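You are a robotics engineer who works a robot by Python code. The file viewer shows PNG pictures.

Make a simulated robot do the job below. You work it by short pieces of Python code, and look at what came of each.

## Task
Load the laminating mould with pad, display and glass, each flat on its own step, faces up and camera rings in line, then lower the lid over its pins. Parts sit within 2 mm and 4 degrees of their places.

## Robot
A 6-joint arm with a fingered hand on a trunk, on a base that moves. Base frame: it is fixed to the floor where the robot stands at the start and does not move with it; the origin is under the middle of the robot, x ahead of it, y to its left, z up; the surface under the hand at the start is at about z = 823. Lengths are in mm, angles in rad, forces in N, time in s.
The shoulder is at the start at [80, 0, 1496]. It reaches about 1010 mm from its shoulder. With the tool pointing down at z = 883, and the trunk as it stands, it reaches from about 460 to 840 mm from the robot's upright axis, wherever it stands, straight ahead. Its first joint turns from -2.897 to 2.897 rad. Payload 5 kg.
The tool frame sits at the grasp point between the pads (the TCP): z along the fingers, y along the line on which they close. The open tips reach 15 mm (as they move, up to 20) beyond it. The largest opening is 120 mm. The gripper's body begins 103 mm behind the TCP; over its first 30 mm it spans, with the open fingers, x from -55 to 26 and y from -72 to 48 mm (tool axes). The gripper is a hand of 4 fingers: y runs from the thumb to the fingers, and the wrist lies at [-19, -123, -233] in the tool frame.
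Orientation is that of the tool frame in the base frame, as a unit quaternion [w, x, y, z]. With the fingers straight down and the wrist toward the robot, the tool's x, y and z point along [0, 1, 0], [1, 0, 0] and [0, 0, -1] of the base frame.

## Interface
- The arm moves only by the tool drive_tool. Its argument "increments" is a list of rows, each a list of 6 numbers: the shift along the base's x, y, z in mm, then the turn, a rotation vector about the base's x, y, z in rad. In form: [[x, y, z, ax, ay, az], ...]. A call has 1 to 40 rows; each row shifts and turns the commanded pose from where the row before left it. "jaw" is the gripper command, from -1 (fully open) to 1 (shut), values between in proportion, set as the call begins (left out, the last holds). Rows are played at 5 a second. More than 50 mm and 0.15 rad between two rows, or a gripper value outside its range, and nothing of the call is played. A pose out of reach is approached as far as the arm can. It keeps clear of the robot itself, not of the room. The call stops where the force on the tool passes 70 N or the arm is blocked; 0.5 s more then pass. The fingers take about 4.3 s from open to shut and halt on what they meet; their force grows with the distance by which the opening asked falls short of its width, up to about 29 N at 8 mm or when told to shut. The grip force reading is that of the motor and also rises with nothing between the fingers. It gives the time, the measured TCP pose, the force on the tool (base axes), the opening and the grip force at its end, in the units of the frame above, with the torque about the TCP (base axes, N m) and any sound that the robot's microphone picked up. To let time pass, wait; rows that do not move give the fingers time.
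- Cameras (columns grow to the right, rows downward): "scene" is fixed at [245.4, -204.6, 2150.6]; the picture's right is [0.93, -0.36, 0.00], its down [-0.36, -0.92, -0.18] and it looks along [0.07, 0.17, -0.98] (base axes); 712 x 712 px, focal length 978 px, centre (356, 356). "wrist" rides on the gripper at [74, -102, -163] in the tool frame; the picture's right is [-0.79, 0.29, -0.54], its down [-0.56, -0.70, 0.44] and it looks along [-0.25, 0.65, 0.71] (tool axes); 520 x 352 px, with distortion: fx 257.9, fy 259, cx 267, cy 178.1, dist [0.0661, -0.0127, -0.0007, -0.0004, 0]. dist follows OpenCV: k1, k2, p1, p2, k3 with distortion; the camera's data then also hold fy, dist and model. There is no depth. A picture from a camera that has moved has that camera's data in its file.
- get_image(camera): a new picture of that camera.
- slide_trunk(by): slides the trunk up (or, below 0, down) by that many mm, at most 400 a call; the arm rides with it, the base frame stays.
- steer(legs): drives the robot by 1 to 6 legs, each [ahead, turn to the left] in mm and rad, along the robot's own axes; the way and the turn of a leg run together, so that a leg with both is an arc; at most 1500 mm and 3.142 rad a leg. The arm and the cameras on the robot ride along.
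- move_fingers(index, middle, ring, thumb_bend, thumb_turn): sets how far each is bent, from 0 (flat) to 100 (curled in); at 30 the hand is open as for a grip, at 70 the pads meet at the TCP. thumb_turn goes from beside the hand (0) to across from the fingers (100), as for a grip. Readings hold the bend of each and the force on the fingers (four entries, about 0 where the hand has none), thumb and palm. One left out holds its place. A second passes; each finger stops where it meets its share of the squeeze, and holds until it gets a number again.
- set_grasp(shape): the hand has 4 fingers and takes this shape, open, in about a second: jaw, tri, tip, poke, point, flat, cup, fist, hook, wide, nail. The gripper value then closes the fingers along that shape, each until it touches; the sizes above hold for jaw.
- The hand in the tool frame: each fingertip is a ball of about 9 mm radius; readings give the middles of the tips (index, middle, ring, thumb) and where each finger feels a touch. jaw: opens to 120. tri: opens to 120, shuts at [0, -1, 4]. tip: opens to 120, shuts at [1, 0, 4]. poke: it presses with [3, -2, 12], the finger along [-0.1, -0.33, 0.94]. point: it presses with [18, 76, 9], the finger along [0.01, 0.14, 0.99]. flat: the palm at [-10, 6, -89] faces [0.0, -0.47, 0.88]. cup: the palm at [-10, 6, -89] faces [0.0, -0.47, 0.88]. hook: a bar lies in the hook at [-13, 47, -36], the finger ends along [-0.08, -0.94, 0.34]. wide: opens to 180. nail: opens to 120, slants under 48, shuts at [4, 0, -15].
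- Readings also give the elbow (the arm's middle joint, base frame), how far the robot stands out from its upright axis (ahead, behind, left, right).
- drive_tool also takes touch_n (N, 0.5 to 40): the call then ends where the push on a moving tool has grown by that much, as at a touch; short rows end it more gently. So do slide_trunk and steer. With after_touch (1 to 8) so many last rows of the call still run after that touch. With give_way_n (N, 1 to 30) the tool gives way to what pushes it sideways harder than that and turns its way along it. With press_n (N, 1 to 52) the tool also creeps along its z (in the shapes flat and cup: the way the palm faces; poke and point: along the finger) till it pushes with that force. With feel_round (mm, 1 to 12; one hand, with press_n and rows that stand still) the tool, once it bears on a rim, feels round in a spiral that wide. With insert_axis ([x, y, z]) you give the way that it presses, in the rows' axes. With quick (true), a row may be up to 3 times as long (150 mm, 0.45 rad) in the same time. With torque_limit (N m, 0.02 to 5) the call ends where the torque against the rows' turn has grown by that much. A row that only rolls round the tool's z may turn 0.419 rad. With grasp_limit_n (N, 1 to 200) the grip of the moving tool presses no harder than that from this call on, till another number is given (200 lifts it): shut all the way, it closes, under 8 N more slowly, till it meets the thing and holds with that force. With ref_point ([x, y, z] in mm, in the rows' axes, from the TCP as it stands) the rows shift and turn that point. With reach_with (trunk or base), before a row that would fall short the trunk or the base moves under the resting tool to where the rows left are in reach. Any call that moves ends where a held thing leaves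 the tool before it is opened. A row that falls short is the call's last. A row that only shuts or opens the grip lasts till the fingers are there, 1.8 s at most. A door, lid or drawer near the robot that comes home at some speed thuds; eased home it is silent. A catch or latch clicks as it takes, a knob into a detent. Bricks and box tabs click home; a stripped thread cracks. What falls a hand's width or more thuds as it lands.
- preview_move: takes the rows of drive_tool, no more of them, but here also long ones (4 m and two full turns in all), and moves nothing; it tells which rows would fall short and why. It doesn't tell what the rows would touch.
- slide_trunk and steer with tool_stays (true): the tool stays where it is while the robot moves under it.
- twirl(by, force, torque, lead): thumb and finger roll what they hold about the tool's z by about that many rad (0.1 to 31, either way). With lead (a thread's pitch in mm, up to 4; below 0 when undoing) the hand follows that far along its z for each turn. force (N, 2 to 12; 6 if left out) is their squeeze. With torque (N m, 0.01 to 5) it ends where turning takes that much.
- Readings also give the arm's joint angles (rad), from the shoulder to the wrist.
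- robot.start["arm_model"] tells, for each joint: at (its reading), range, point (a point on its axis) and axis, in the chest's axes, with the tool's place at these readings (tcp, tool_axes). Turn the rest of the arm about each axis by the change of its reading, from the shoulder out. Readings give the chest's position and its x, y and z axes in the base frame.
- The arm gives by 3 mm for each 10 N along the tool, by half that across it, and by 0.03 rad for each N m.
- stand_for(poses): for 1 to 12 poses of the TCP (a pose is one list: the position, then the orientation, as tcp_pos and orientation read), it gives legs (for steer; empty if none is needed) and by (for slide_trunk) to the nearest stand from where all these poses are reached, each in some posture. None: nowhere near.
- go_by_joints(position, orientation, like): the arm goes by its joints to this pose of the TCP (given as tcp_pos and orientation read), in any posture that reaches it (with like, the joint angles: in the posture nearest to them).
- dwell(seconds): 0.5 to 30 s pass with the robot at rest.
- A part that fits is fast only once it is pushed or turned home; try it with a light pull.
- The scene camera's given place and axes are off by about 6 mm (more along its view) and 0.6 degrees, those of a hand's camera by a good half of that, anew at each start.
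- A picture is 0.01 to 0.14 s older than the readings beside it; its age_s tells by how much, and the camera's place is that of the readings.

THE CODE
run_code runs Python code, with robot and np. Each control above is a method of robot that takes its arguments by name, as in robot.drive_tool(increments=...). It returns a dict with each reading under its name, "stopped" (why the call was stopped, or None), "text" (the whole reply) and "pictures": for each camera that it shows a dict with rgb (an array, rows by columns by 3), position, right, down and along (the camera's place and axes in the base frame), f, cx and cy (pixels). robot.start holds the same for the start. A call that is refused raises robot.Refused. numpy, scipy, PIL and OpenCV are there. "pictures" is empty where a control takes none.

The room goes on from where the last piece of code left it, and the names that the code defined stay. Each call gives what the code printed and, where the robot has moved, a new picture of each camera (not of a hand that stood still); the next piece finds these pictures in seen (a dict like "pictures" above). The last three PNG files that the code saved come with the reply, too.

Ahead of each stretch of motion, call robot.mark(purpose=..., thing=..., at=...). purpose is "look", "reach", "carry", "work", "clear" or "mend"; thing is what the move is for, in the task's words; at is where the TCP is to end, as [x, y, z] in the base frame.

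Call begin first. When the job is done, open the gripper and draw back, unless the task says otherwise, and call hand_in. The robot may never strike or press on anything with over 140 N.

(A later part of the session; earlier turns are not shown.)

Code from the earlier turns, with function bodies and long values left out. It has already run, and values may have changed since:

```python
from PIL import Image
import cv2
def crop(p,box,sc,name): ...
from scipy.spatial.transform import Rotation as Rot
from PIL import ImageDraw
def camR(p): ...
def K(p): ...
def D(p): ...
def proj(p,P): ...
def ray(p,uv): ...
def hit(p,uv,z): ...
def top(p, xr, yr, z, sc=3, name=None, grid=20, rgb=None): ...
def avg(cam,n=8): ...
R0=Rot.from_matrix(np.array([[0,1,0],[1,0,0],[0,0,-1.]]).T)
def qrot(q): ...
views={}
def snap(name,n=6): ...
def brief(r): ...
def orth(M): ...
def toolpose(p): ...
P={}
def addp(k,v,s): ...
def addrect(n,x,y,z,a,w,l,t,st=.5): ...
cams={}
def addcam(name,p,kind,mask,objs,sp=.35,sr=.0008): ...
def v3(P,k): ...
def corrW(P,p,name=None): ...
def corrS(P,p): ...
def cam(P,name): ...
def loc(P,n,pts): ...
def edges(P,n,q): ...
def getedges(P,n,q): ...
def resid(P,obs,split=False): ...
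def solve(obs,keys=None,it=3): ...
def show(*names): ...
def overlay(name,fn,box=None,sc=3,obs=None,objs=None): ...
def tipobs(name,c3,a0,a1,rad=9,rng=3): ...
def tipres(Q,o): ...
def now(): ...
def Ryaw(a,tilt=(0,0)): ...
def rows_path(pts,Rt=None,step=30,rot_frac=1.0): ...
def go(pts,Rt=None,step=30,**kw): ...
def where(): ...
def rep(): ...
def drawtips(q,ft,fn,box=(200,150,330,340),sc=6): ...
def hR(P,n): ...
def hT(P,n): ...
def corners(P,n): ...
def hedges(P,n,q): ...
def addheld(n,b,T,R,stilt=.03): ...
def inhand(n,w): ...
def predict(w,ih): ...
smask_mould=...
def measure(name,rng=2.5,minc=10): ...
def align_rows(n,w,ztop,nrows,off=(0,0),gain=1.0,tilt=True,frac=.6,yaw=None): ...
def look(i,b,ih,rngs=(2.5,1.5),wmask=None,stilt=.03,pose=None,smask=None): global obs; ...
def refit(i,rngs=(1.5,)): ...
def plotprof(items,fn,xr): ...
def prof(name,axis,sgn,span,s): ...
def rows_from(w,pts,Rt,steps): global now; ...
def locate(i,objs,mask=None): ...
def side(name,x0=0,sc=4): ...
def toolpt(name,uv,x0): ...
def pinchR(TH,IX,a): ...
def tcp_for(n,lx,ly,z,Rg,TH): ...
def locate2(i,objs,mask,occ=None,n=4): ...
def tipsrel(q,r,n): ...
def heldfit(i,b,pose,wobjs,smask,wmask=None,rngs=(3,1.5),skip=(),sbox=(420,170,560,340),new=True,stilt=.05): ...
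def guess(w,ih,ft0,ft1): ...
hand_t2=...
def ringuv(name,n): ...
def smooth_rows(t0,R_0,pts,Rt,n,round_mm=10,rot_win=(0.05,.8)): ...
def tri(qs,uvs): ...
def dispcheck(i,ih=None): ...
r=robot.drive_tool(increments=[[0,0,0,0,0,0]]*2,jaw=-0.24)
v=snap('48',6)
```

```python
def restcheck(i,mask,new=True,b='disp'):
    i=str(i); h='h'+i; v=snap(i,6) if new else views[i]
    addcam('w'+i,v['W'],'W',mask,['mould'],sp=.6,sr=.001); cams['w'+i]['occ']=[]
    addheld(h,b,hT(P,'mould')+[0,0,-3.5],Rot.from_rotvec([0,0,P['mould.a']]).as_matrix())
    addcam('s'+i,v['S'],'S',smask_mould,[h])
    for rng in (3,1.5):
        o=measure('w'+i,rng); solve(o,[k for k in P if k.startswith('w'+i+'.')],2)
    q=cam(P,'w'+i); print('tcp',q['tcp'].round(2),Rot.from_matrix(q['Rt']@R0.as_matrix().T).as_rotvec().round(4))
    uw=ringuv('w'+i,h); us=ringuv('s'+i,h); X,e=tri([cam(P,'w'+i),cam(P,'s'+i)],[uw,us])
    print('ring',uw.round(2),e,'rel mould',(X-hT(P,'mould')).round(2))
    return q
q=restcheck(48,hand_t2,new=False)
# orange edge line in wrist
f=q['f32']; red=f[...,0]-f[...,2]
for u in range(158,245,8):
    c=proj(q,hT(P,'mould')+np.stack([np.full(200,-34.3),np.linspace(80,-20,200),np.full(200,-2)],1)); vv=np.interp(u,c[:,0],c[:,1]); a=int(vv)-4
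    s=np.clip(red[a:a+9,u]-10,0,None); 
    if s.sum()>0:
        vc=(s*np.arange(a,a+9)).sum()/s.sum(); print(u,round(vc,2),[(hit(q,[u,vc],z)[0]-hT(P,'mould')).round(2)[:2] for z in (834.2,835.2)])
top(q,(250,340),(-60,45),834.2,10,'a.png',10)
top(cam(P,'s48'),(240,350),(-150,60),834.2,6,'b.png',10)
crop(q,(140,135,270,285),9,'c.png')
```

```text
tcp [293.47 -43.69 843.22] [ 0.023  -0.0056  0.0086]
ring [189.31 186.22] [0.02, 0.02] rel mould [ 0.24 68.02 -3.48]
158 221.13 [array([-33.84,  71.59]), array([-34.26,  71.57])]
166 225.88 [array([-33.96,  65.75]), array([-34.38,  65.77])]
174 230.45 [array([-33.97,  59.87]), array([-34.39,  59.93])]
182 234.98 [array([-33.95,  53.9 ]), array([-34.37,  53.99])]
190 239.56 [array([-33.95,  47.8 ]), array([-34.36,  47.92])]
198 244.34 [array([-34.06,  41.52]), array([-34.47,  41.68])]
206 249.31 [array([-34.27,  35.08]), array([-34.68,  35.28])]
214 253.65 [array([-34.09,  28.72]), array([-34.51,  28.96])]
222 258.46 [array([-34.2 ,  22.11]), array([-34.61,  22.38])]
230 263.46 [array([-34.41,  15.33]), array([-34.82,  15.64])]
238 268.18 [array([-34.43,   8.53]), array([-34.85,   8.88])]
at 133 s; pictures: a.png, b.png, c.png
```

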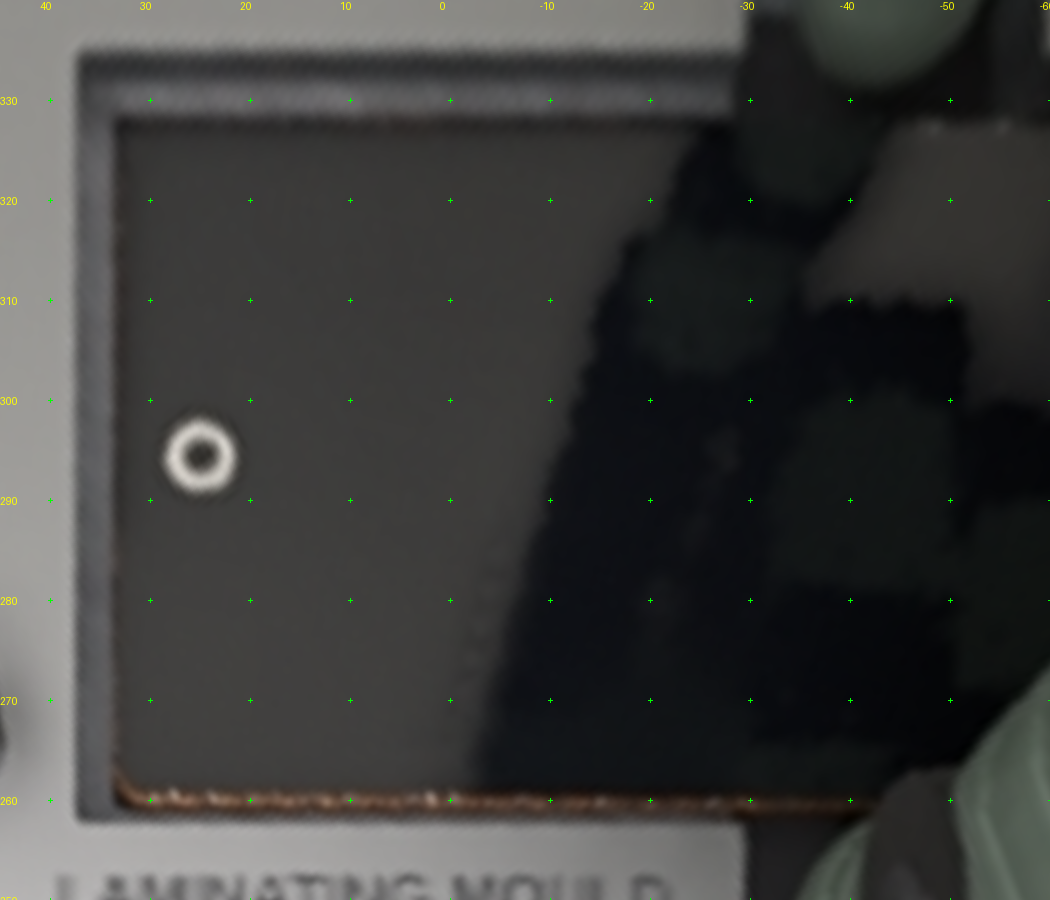

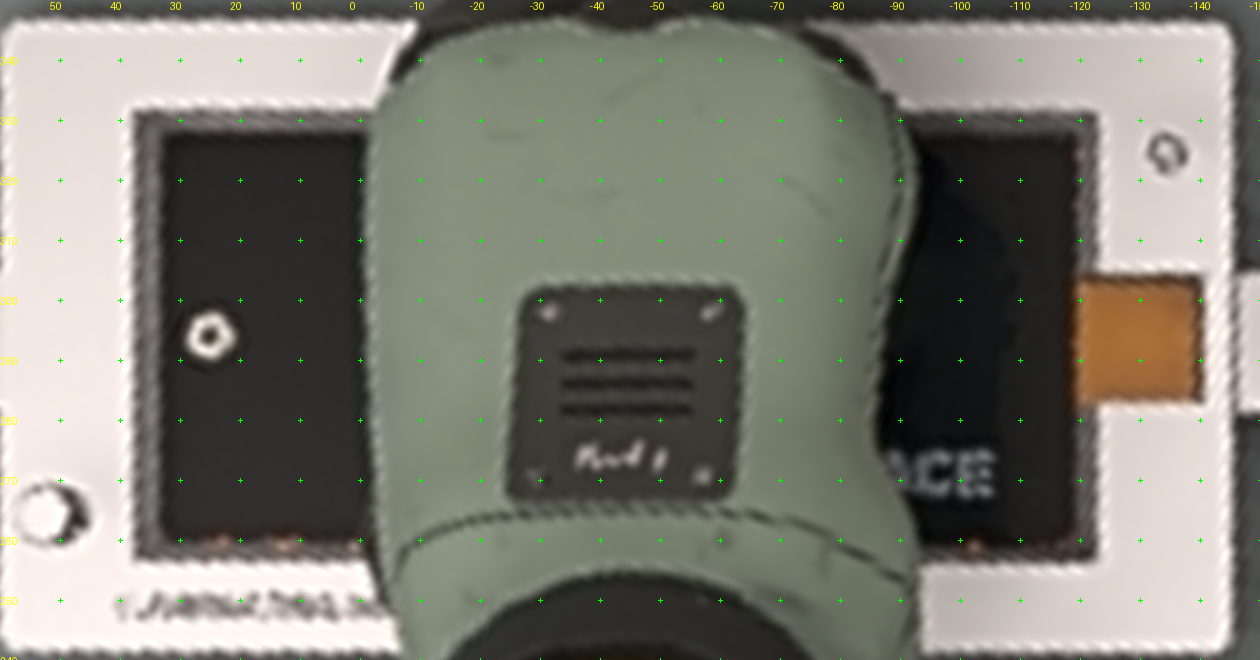

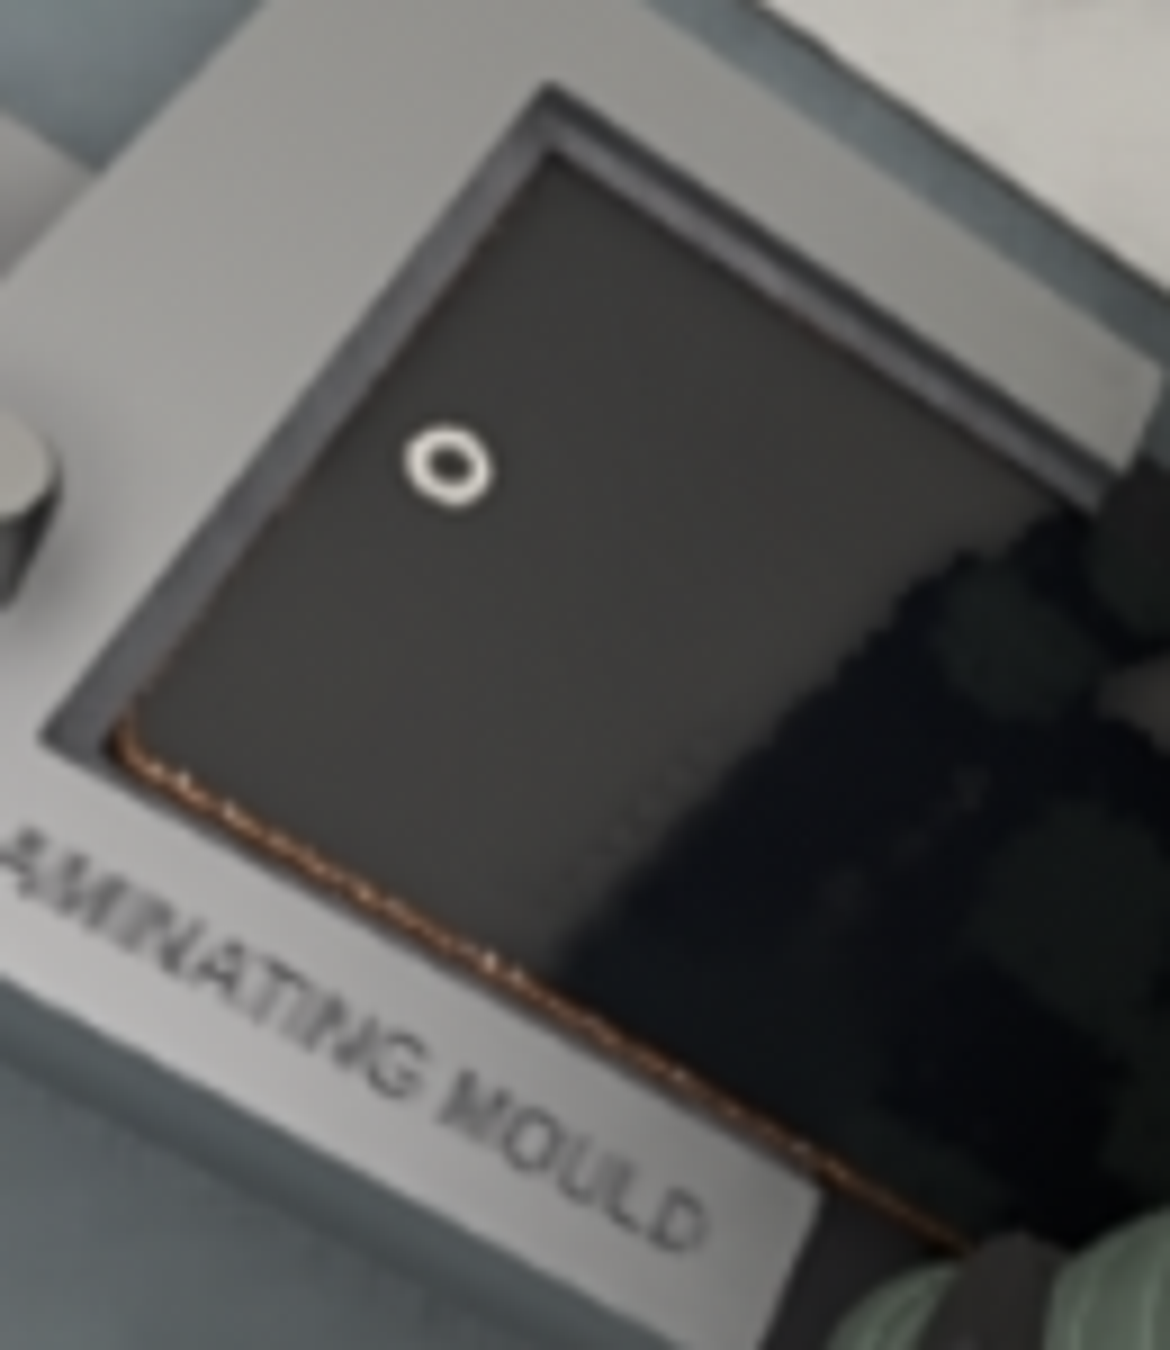

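```python
def mirror_uv(q,tips,T,rv):
    n=Rot.from_rotvec(rv).apply([0,0,1.]); out=[]
    for t in tips:
        X=q['tcp']+q['Rt']@np.array(t,float); out.append(proj(q,X-2*((X-T)@n)*n))
    return np.array(out)
def mirror_fig(i,hyps,fn,box=(195,170,310,290),sc=9,lo=5,hi=45):
    q=cam(P,'w'+i); f=q['f32'][box[1]:box[3],box[0]:box[2]]
    im=Image.fromarray(np.clip((f-lo)/(hi-lo)*255,0,255).astype(np.uint8)).resize((f.shape[1]*sc,f.shape[0]*sc),Image.BICUBIC); d=ImageDraw.Draw(im)
    tips=views[i]['r']['fingertips']
    for (T,rv),col in zip(hyps,[(255,0,0),(255,255,0),(0,255,255)]):
        uv=mirror_uv(q,tips,T,rv); print(i,col,uv.round(1).tolist())
        for u in uv:
            x=(u+.5-box[:2])*sc; rr=9.5*sc; d.ellipse([x[0]-rr,x[1]-rr,x[0]+rr,x[1]+rr],outline=col); d.ellipse([x[0]-2,x[1]-2,x[0]+2,x[1]+2],fill=col)
    im.save(fn)
mirror_fig('47',[(hT(P,'h47'),[P['h47.rx'],P['h47.ry'],0])],'a.png')
M=hT(P,'mould')
mirror_fig('48',[(M+[0,0,-4],[0,0,0]),(M+[0,0,-3],[0,.029,0])],'b.png')
```

```text
Traceback (most recent call last):
  File "code70", line 15, in <module>
    mirror_fig('47',[(hT(P,'h47'),[P['h47.rx'],P['h47.ry'],0])],'a.png')
    ~~~~~~~~~~^^^^^^^^^^^^^^^^^^^^^^^^^^^^^^^^^^^^^^^^^^^^^^^^^^^^^^^^^^
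  File "code70", line 9, in mirror_fig
    tips=views[i]['r']['fingertips']
         ~~~~~~~~~~~~~^^^^^^^^^^^^^^
KeyError: 'fingertips'
at 133 s; pictures: none, as the robot has not moved
```

```python
views['47']['r']['fingertips']=[[-0.3, 40.9, 5.0], [-12.4, -3.7, -61.4], [-32.1, -7.7, -71.0], [0.4, -44.5, 2.4]]
views['48']['r']['fingertips']=r['fingertips']
mirror_fig('47',[(hT(P,'h47'),[P['h47.rx'],P['h47.ry'],0])],'a.png')
M=hT(P,'mould')
mirror_fig('48',[(M+[0,0,-4],[0,0,0]),(M+[0,0,-3],[0,.029,0])],'b.png')
```

```text
47 (255, 0, 0) [[280.3, 193.5], [241.8, 263.5], [252.6, 278.8], [245.2, 288.2]]
48 (255, 0, 0) [[274.0, 194.0], [238.8, 265.0], [250.3, 280.6], [238.2, 294.1]]
48 (255, 255, 0) [[273.5, 194.6], [238.4, 268.0], [250.1, 284.3], [241.2, 293.3]]
at 133 s; pictures: a.png, b.png
```

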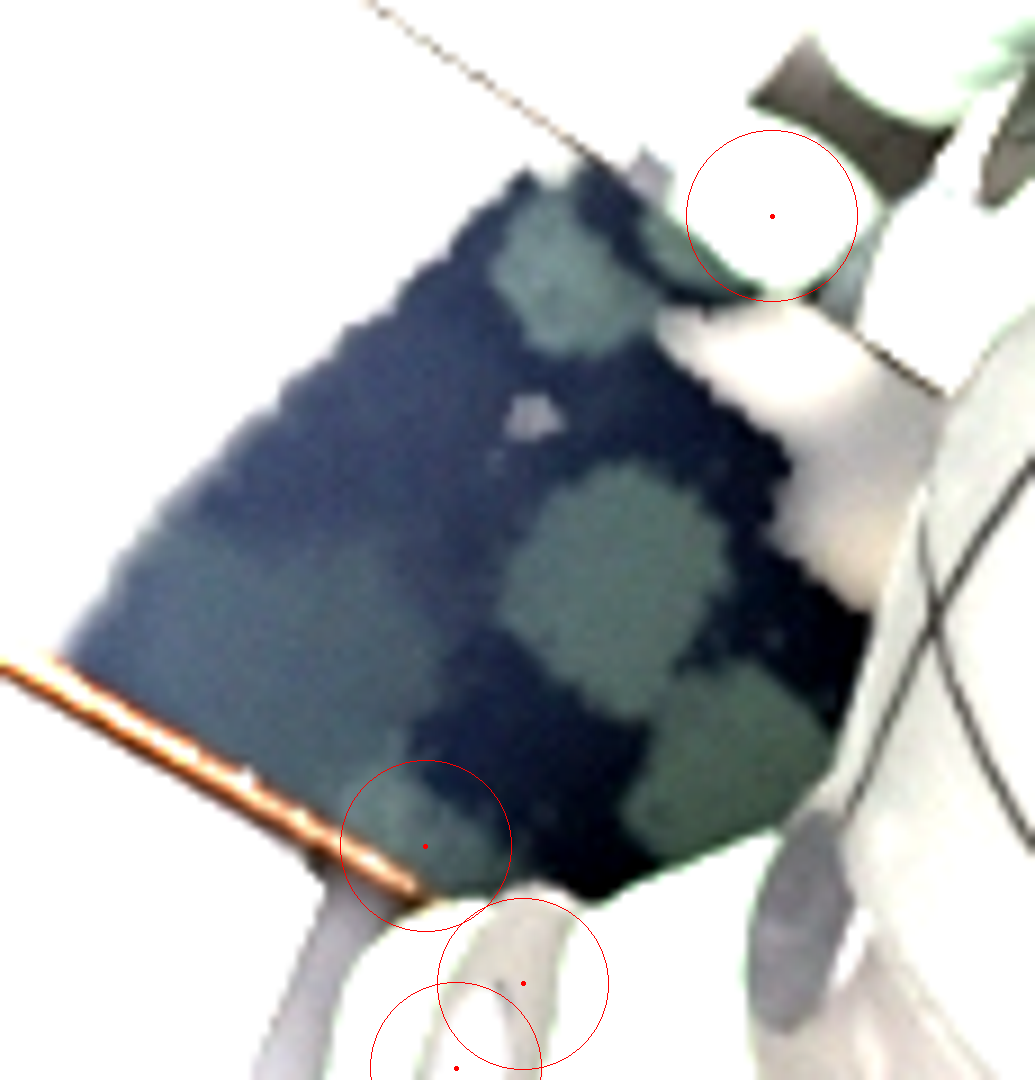

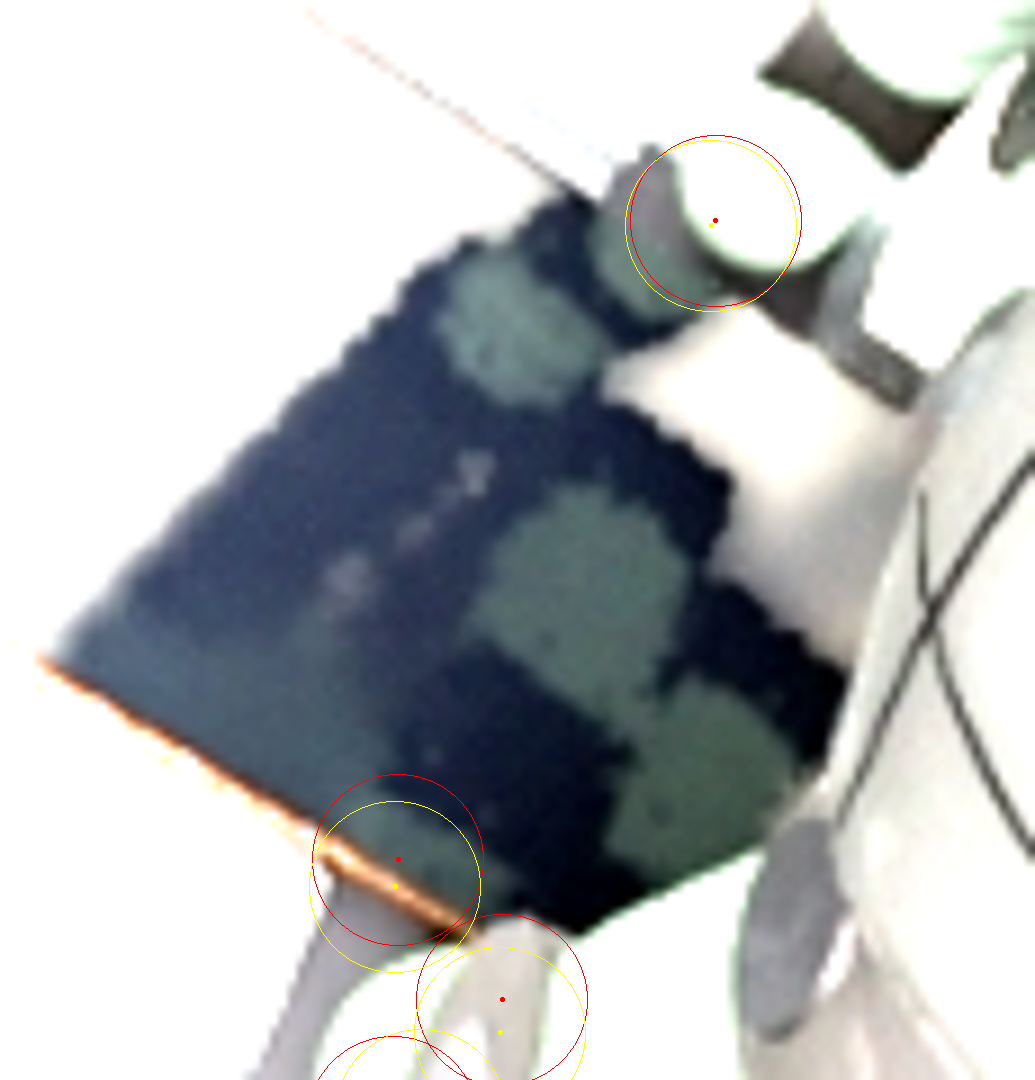

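```python
def orange_line(i,T,Rp,ys=(70,5)):
    q=cam(P,'w'+i); f=q['f32']; red=(f[...,0]-f[...,2]).astype(np.float32); out=[]
    for y in np.linspace(*ys,60):
        xs=np.linspace(-37,-31,61); X=T+np.stack([xs,np.full(61,y),np.zeros(61)],1)@Rp.T; uv=proj(q,X).astype(np.float32)
        s=cv2.remap(red,uv[None,:,0],uv[None,:,1],cv2.INTER_CUBIC)[0]; s=np.clip(s-8,0,None)
        if s.sum()>0: out.append((y,(s*xs).sum()/s.sum(),s.sum()*.1))
    out=np.array(out); pf=np.polyfit(out[:,0],out[:,1],1); print(i,'x at 68: %.2f  at 5: %.2f slope %.4f amount %.1f'%(np.polyval(pf,68),np.polyval(pf,5),pf[0],out[:,2].mean()))
for i in ('42','44','45','46','47'): orange_line(i,hT(P,'h'+i),hR(P,'h'+i))
orange_line('48',M+[0,0,-3.9],np.eye(3))
for i,z in (('47',P['h47.z']),('48',834.2)):
    for k in 'ws':
        print(i,k,(hit(cam(P,k+i),ringuv(k+i,'h'+i),z)[0]-M).round(2))
top(cam(P,'w48'),(250,310),(-150,-80),834.2,12,'a.png',10,rgb=np.clip(cam(P,'w48')['f32']*2,0,255).astype(np.uint8))
top(cam(P,'w47'),(250,310),(-150,-80),P['h47.z'],12,'b.png',10,rgb=np.clip(cam(P,'w47')['f32']*2,0,255).astype(np.uint8))
```

```text
42 x at 68: -34.89  at 5: -35.09 slope 0.0032 amount 46.1
44 x at 68: -34.64  at 5: -35.27 slope 0.0101 amount 52.9
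45 x at 68: -34.63  at 5: -35.08 slope 0.0072 amount 43.0
46 x at 68: -34.66  at 5: -35.06 slope 0.0064 amount 43.3
47 x at 68: -34.67  at 5: -35.03 slope 0.0058 amount 43.2
48 x at 68: -33.86  at 5: -34.42 slope 0.0088 amount 39.8
47 w [ 0.31 67.72  1.03]
47 s [ 0.24 67.61  1.03]
48 w [ 0.51 68.03 -3.9 ]
48 s [ 0.26 68.08 -3.9 ]
at 133 s; pictures: a.png, b.png
```

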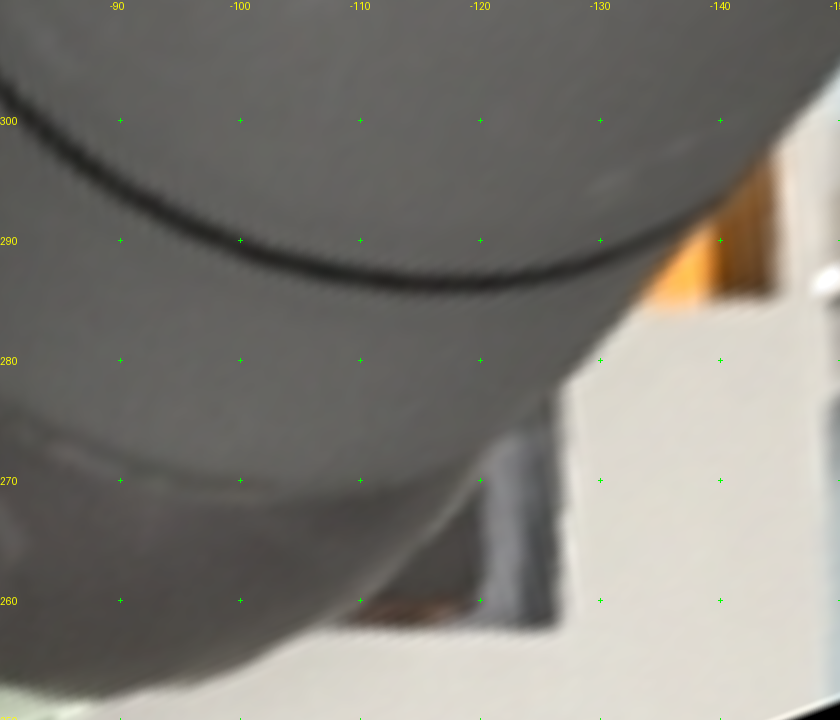

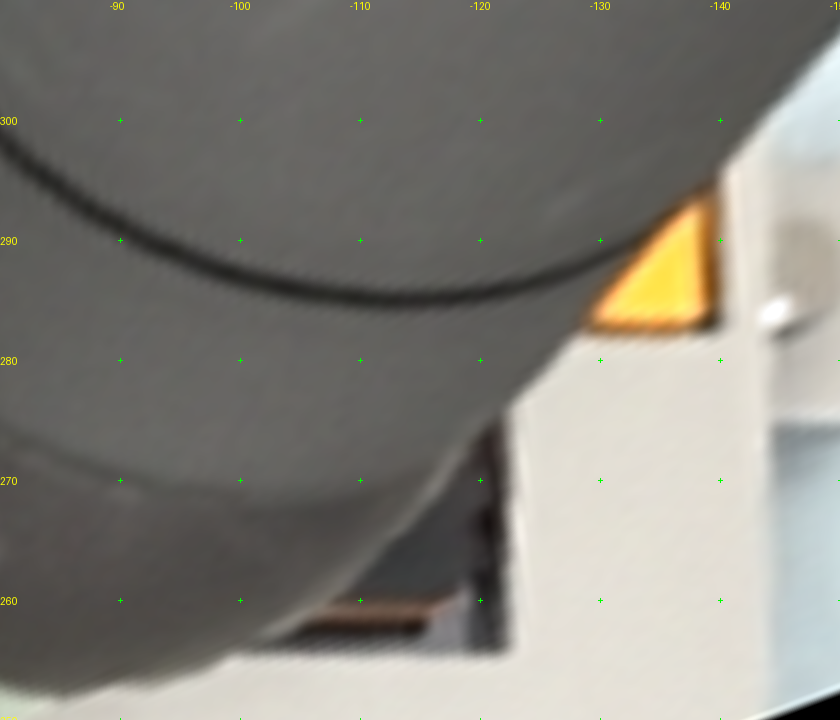

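```python
robot.mark(purpose='mend',thing='display',at=[299.5,-43.7,843.3])
def quickD():
    p=avg('wrist',2); views['tmp']=dict(W=p); addcam('wt',p,'W',hand_t2,['mould'],sp=.6,sr=.001); cams['wt']['occ']=[]
    for rng in (3,1.5):
        o=measure('wt',rng); solve(o,[k for k in P if k.startswith('wt.')],2)
    q=cam(P,'wt'); print('tcp',q['tcp'].round(2),'ring',(hit(q,ringuv('wt','h48'),834.2)[0]-M).round(2)); orange_line('t',M+[0,0,-3.9],np.eye(3),ys=(70,15))
r=robot.drive_tool(increments=[[1.4,0,0,0,0,0],[1.2,0,0,0,0,0],[.8,0,0,0,0,0],[.6,0,0,0,0,0],[.5,0,0,0,0,0]]); brief(r); quickD()
crop(views['tmp']['W'],(80,110,380,352),4,'a.png')
```

```text
{'stopped': None, 'time': 134.4, 'tcp_pos': [299.4, -45.0, 842.9], 'orientation': [-0.006, 0.705, 0.709, 0.01], 'wrist_force': [-0.5, -0.6, 1.1], 'ft_torque': [0.01, 0.01, -0.03], 'width': 74.1, 'gripper_force': 0.1, 'finger forces': [0.1, 0.0, 0.1, 0.0, 0.2, 0.0], 'fingertips': [[0.8, 45.8, 4.1], [-12.0, -3.8, -56.3], [-33.0, -8.3, -65.4], [0.4, -47.2, 3.3]]}
  > joints allow a turn about the tool's z of: [2.094, -2.094]
tcp [298.48 -43.65 843.06] ring [ 0.3  67.94 -3.9 ]
t x at 68: -34.10  at 5: -34.38 slope 0.0044 amount 27.0
at 134 s; pictures: scene, wrist, a.png
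```

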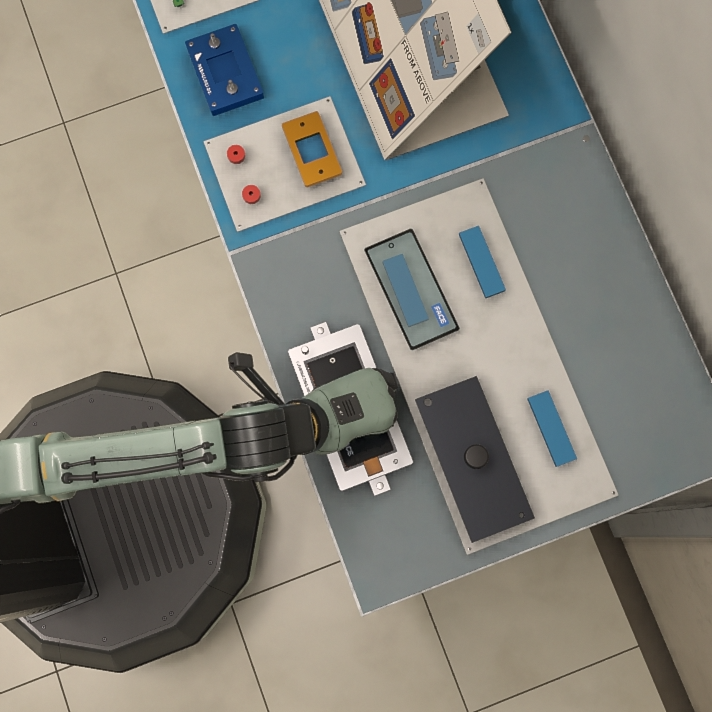

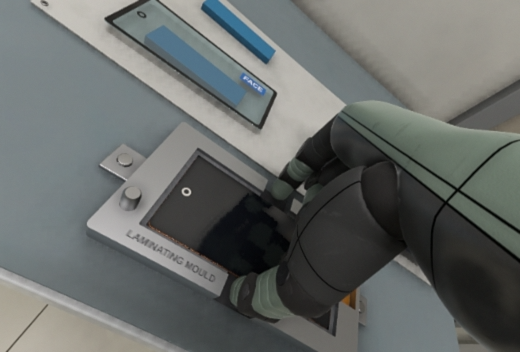

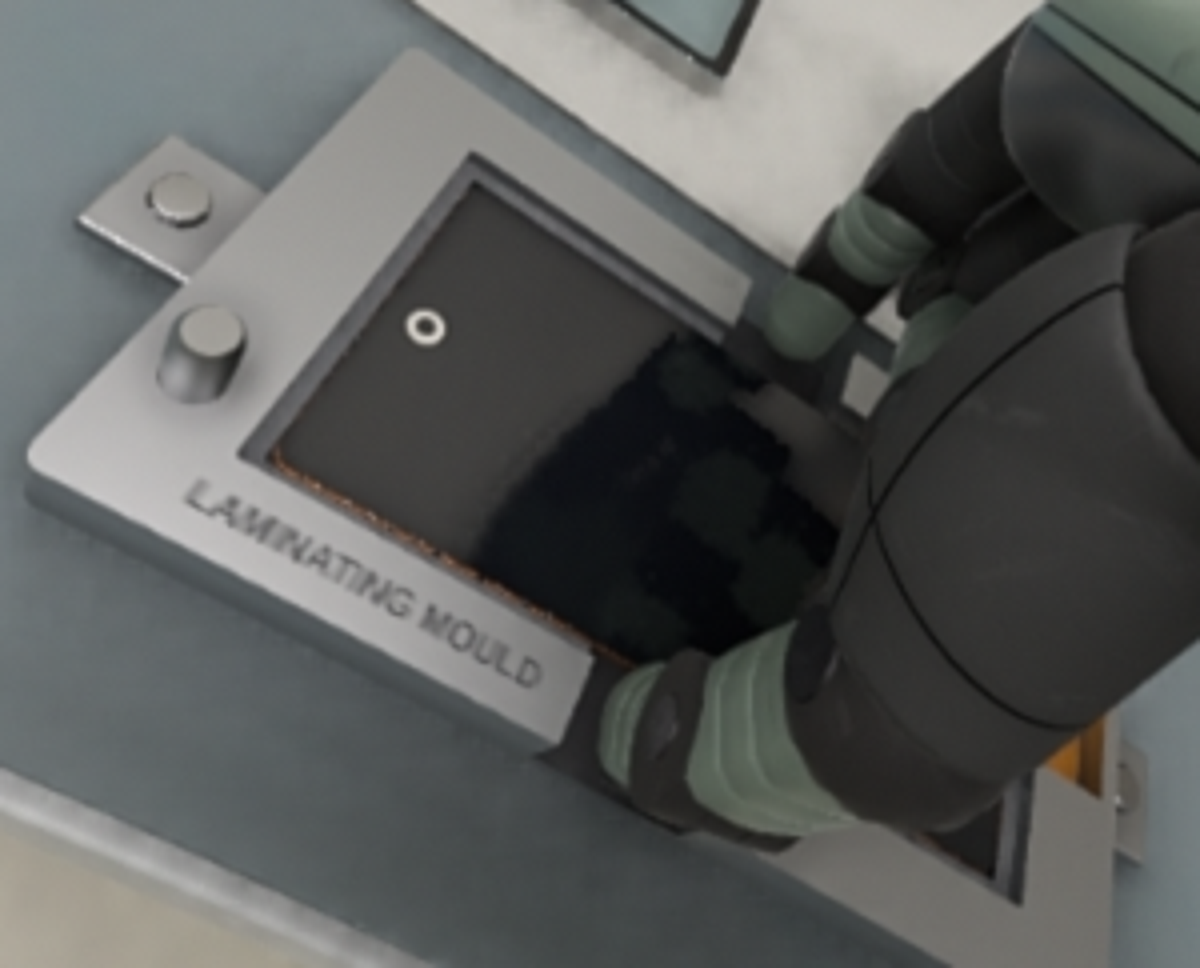

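```python
q=restcheck(49,hand_t2)
views['49']['r']['fingertips']=r['fingertips']
orange_line('49',M+[0,0,-3.9],np.eye(3),ys=(70,15))
for k in 'ws': print(k,(hit(cam(P,k+'49'),ringuv(k+'49','h49'),834.2)[0]-M).round(2))
top(q,(250,310),(-150,-80),834.2,12,'a.png',10,rgb=np.clip(q['f32']*2,0,255).astype(np.uint8))
mirror_fig('49',[(M+[0,0,-4],[0,0,0]),(M+[0,0,-3],[0,.029,0])],'b.png')
top(q,(250,340),(-60,45),834.2,10,'c.png',10)
```

```text
tcp [298.5  -43.65 843.05] [ 0.0231 -0.0047  0.0077]
ring [185.93 191.42] [0.01, 0.01] rel mould [ 0.47 67.93 -4.2 ]
49 x at 68: -34.10  at 5: -34.36 slope 0.0042 amount 27.3
w [ 0.3  67.94 -3.9 ]
s [ 0.45 67.87 -3.9 ]
49 (255, 0, 0) [[274.3, 193.8], [239.0, 264.9], [250.8, 281.0], [238.4, 294.0]]
49 (255, 255, 0) [[273.6, 194.5], [238.5, 267.9], [250.5, 284.7], [241.2, 293.3]]
at 134 s; pictures: a.png, b.png, c.png
```

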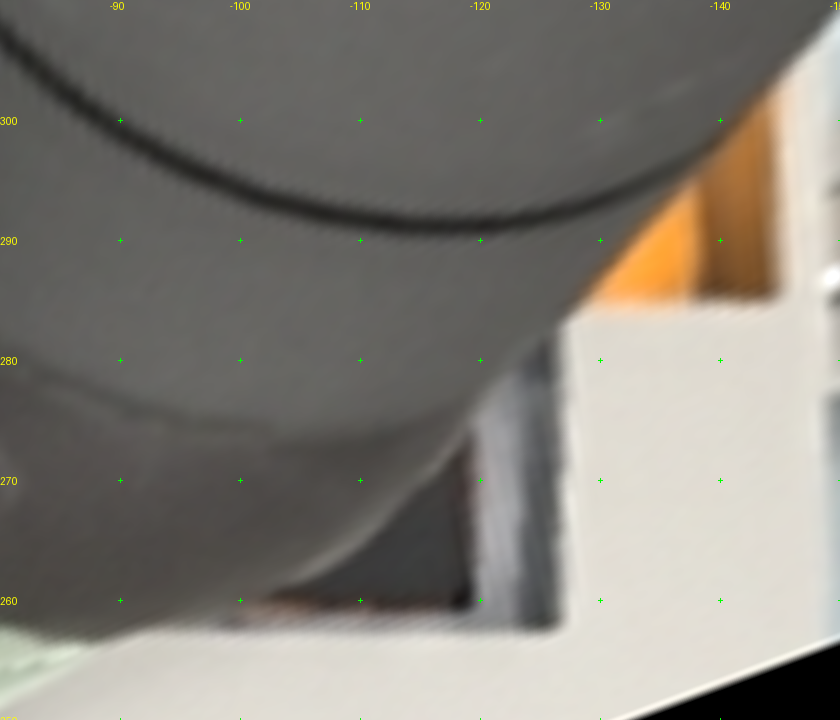

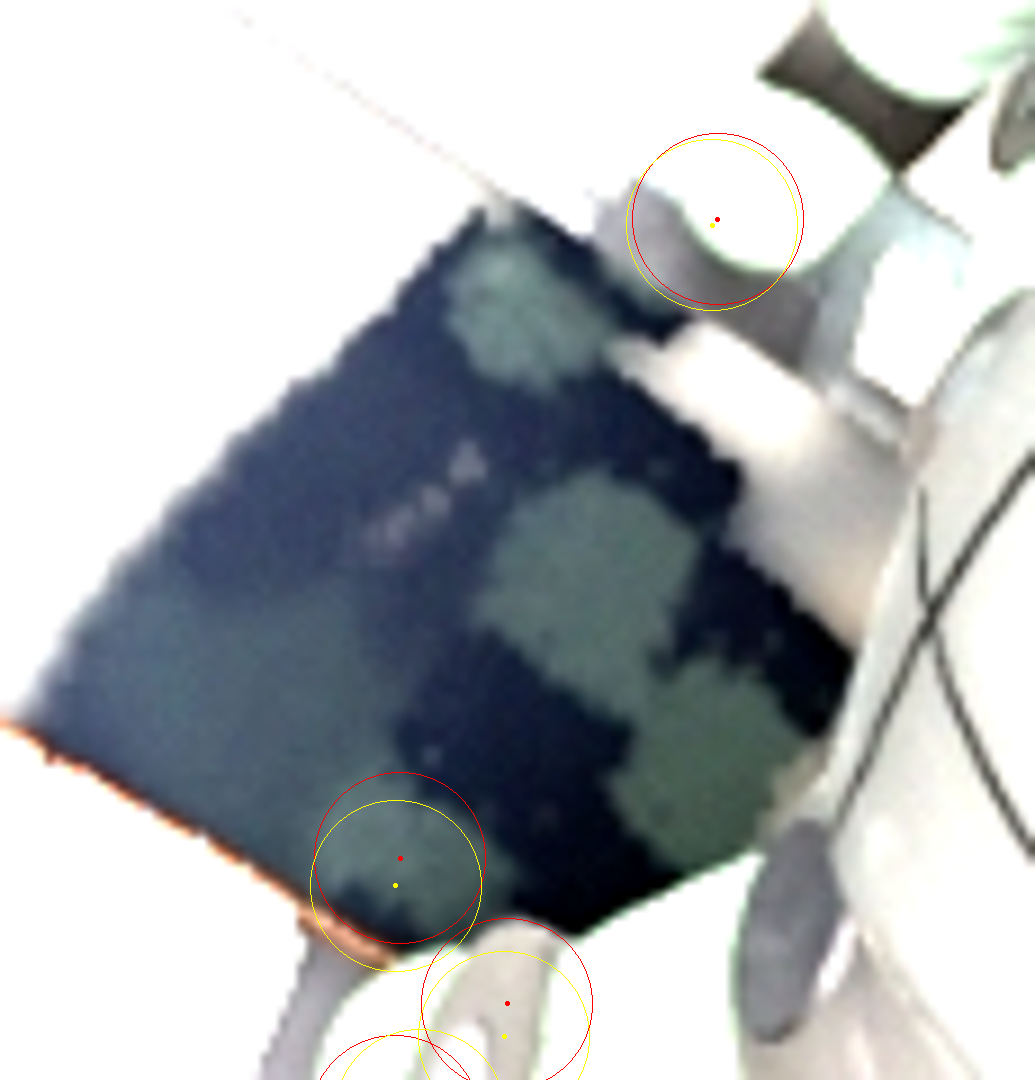

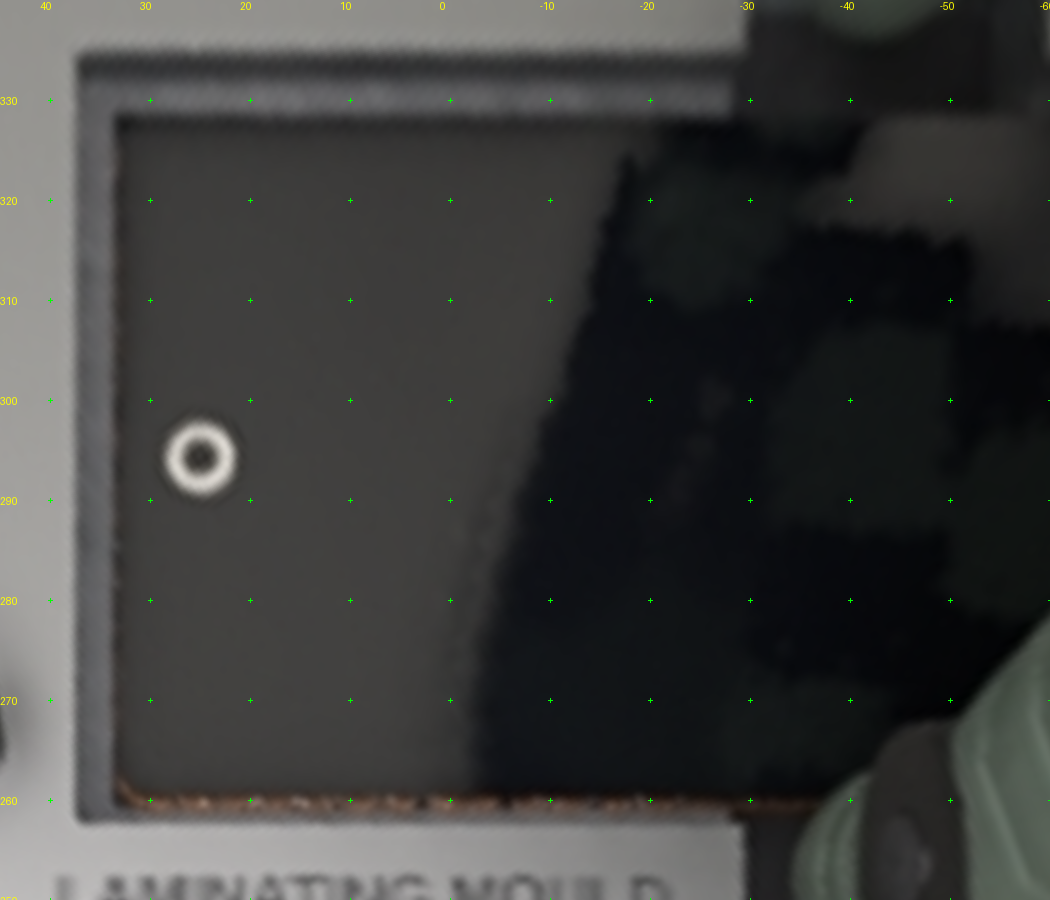

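```python
G=hT(P,'glass'); ga=P['glass.a']; Rg=Rot.from_rotvec([0,0,ga])
tG=G+Rg.apply([0.3,-1.0,0]); tG[2]=854
q=cam(P,'w49'); RtG=Ryaw(ga+.003,(0.03,0.013))
rows,Y=smooth_rows(q['tcp'],q['Rt'],[[q['tcp'][0]-1,q['tcp'][1],868],[tG[0],tG[1],868],tG],RtG,14,round_mm=14)
print(Y.round(1))
robot.mark(purpose='reach',thing='glass',at=[418.5,78.0,839.5])
r=robot.drive_tool(increments=rows,jaw=-0.31); brief(r); where()
q=locate2(50,['glass','mat'],hand_t2); tipsrel(q,r,'glass')
overlay('w50','a.png',(80,90,400,352),4)
top(corrS(P,views['50']['S']),(230,360),(-170,85),834.2,5,'b.png',0)
```

```text
[[298.5 -43.6 843.1]
 [298.4 -43.6 845.8]
 [298.1 -43.6 854. ]
 [298.9 -42.5 865.5]
 [309.9 -32.4 868. ]
 [325.4 -18.3 868. ]
 [342.8  -2.6 868. ]
 [361.   13.9 868. ]
 [379.3  30.4 868. ]
 [396.6  46.1 868. ]
 [412.2  60.2 868. ]
 [425.2  72.  868. ]
 [432.   78.2 864.1]
 [432.7  78.8 856.8]
 [432.7  78.8 854. ]]
{'stopped': None, 'time': 137.5, 'tcp_pos': [432.8, 78.6, 853.7], 'orientation': [-0.016, 0.688, 0.726, 0.005], 'wrist_force': [-0.2, -0.3, -0.1], 'ft_torque': [0.03, 0.04, 0.01], 'width': 77.7, 'gripper_force': 0.0, 'finger forces': [0.1, 0.1, 0.0, 0.0, 0.0, 0.1], 'fingertips': [[0.0, 47.9, 4.7], [-12.0, -3.8, -56.3], [-33.0, -8.3, -65.4], [0.6, -48.8, 3.1]]}
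  > joints allow a turn about the tool's z of: [2.094, -1.92]
now [432.2   78.73 854.59] rot [0.0301 0.016  0.0532]
tcp [433.21  78.73 853.51] [0.0309 0.0156 0.0535]
tip 0 [48.64 -0.96 12.7 ]
tip 3 [-48.03  -0.41  15.74]
at 138 s; pictures: scene, wrist, a.png, b.png
```

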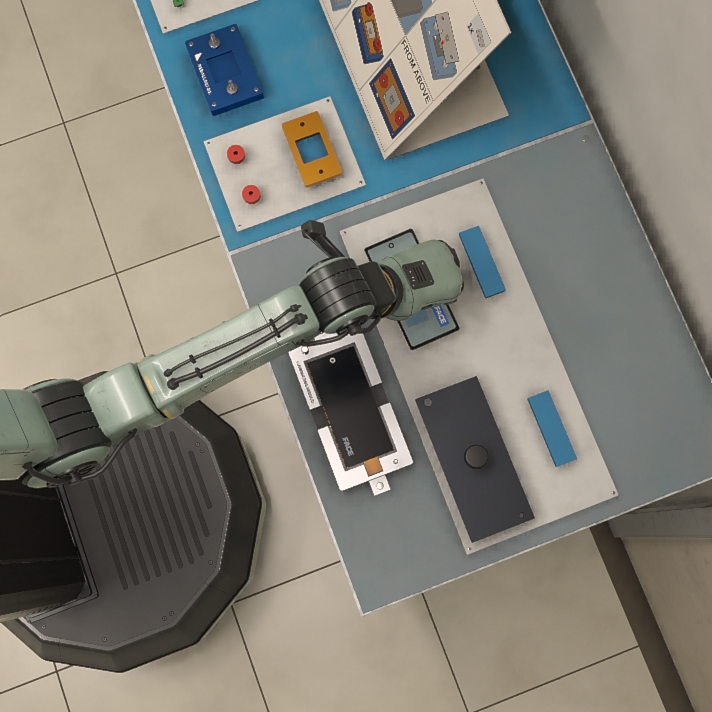

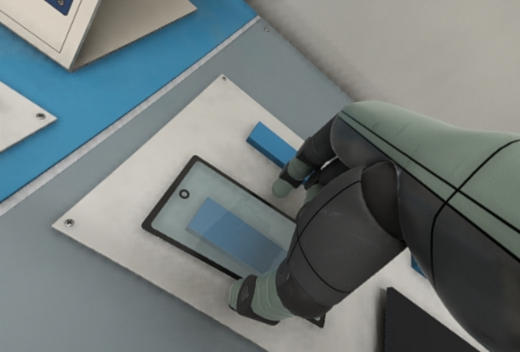

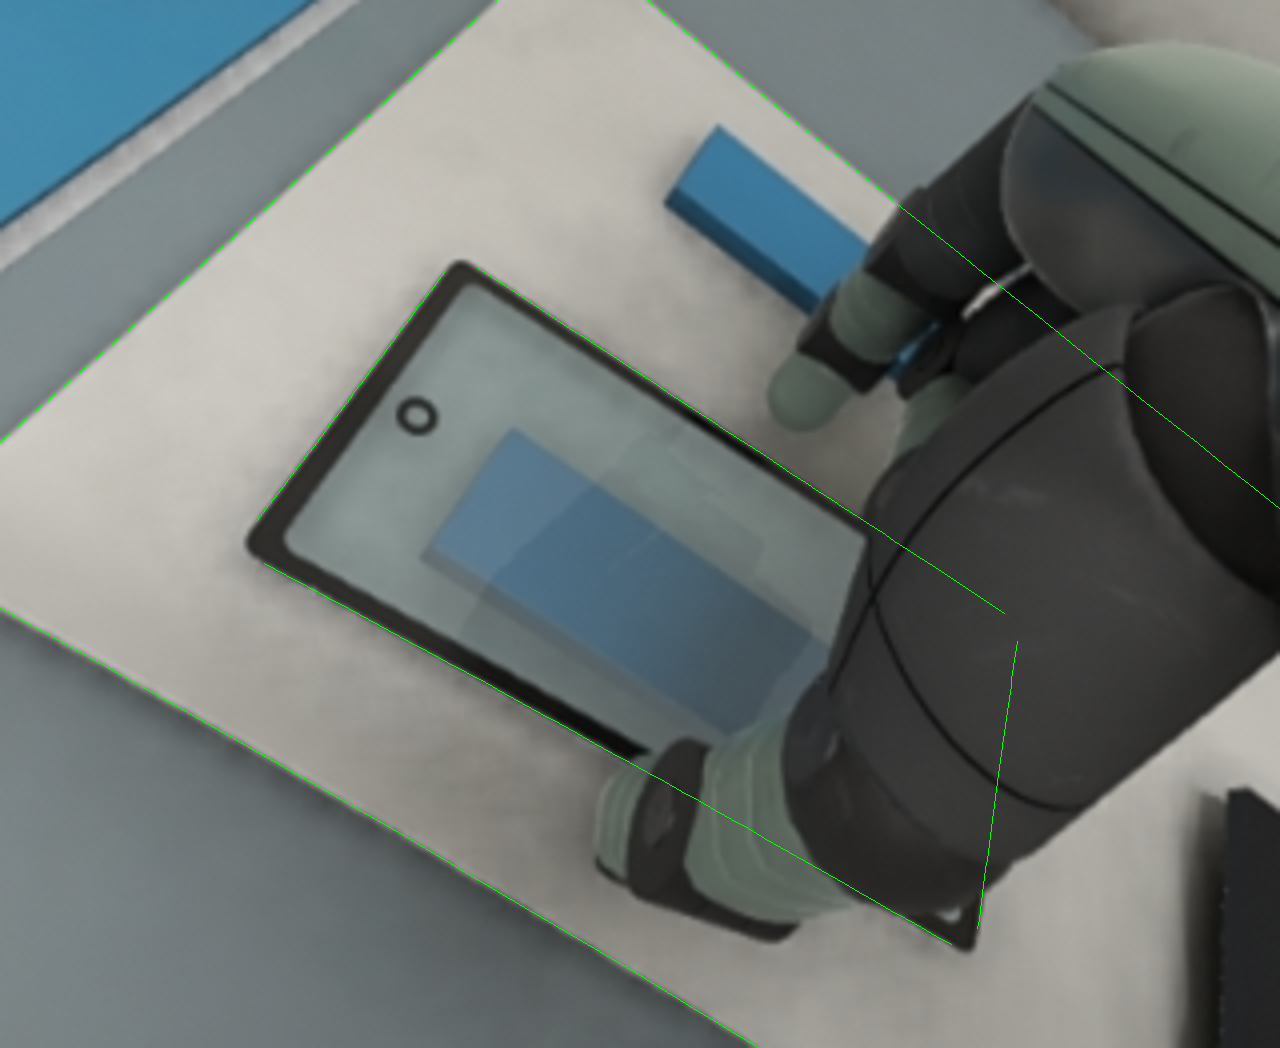

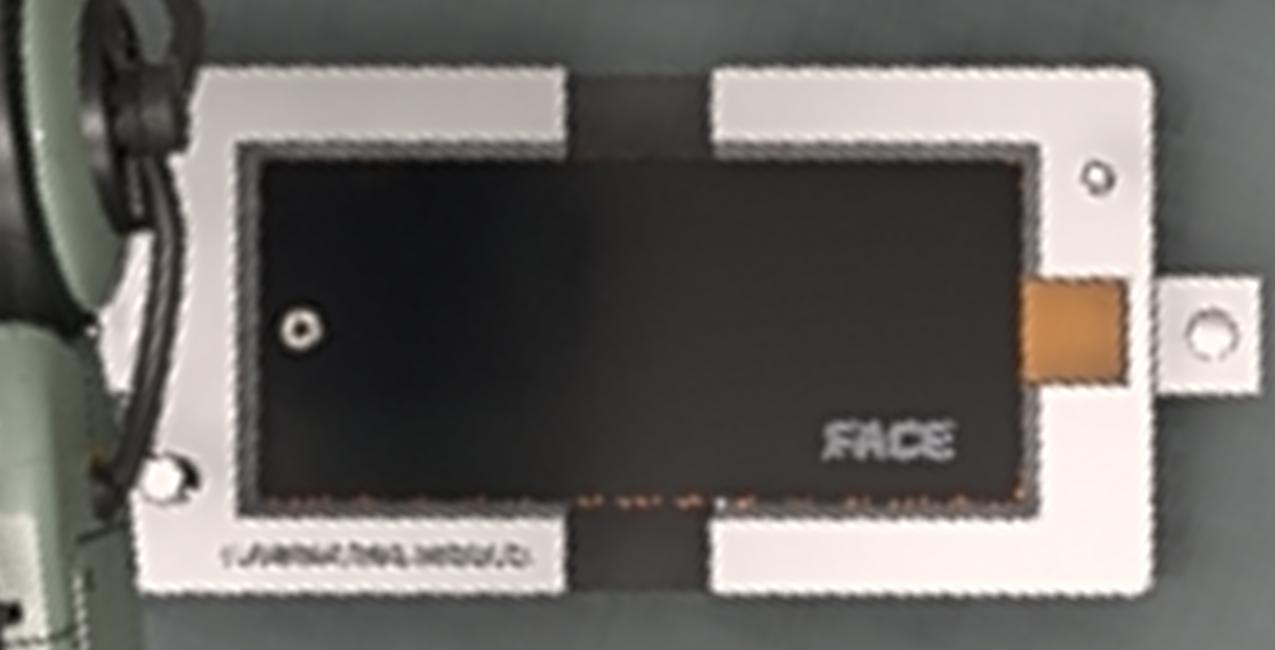

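```python
ex=Rg.apply([1,0,0]); ey=Rg.apply([0,1,0]); ez=np.array([0,0,1.])
steps=[(-.7,.35,-2,0),(-.6,.35,-3.5,0),(0,0,-3.2,0),(0,0,-2,0),(-.5,0,-1,0),(-1.2,0,-.4,0),(-2,0,0,0),(-2.5,0,0,0),(-2.5,0,-.1,-.002),(-2.2,0,-.2,-.004),(-1.7,0,-.25,-.005),(-.9,0,-.25,-.005)]
rows=[[float(x) for x in np.r_[a*ex+b*ey+c*ez,p*ey]] for a,b,c,p in steps]; print(np.sum(rows,0).round(3))
r=robot.drive_tool(increments=rows); brief(r); where()
smG=[[(200,360),(300,270),(295,215),(325,215),(345,250),(400,245),(425,232),(462,235),(470,285),(440,305),(400,322),(370,340),(330,360),(200,450)]]
o=heldfit(51,'glass',lambda w:(np.r_[cam(P,w)['tcp'][0]+3,79.2,835.4],Rg.as_matrix()),['mat'],smG,wmask=hand_t2,rngs=(3,2,1.5),sbox=(335,215,480,365),stilt=.01)
```

```text
[-14.816  -0.096 -12.9     0.001  -0.016   0.   ]
{'stopped': None, 'time': 140.2, 'tcp_pos': [418.8, 78.1, 841.7], 'orientation': [-0.013, 0.688, 0.726, 0.012], 'wrist_force': [0.3, -0.5, 0.3], 'ft_torque': [-0.01, -0.03, 0.03], 'width': 77.8, 'gripper_force': 0.1, 'finger forces': [0.0, 0.1, 0.0, 0.0, 0.0, 0.1], 'fingertips': [[0.0, 47.9, 4.7], [-12.0, -3.8, -56.3], [-33.0, -8.3, -65.4], [0.6, -48.8, 3.1]]}
  > joints allow a turn about the tool's z of: [2.269, -1.92]
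now [417.71  79.38 842.49] rot [ 0.0373 -0.0002  0.0543]
  w51 h51 x+1 60 0.01 0.07;  w51 h51 y+1 63 0.0 0.06;  w51 h51 x-1 82 0.0 0.13;  w51 h51 y-1 13 0.0 0.11;  s51 h51 x+1 26 0.03 0.2;  s51 h51 y+1 35 -0.03 0.11;  s51 h51 x-1 18 0.07 0.11;  s51 h51 y-1 40 0.03 0.12;
h51 x=420.48±0.09 y=79.68±0.07 z=834.94±0.22 rx=0.0002±0.0025 ry=0.0046±0.0026 a=0.0447±0.0012
tcp [418.69  78.58 841.8 ] [0.0366 0.0008 0.0538]
inhand [0.75 1.85 6.89] [-0.0361  0.0045 -0.0091]
tip in part 0 [46.04 -0.41  2.38]
tip in part 3 [-50.66  -0.74   3.54]
at 140 s; pictures: scene, wrist, a.png, b.png
```

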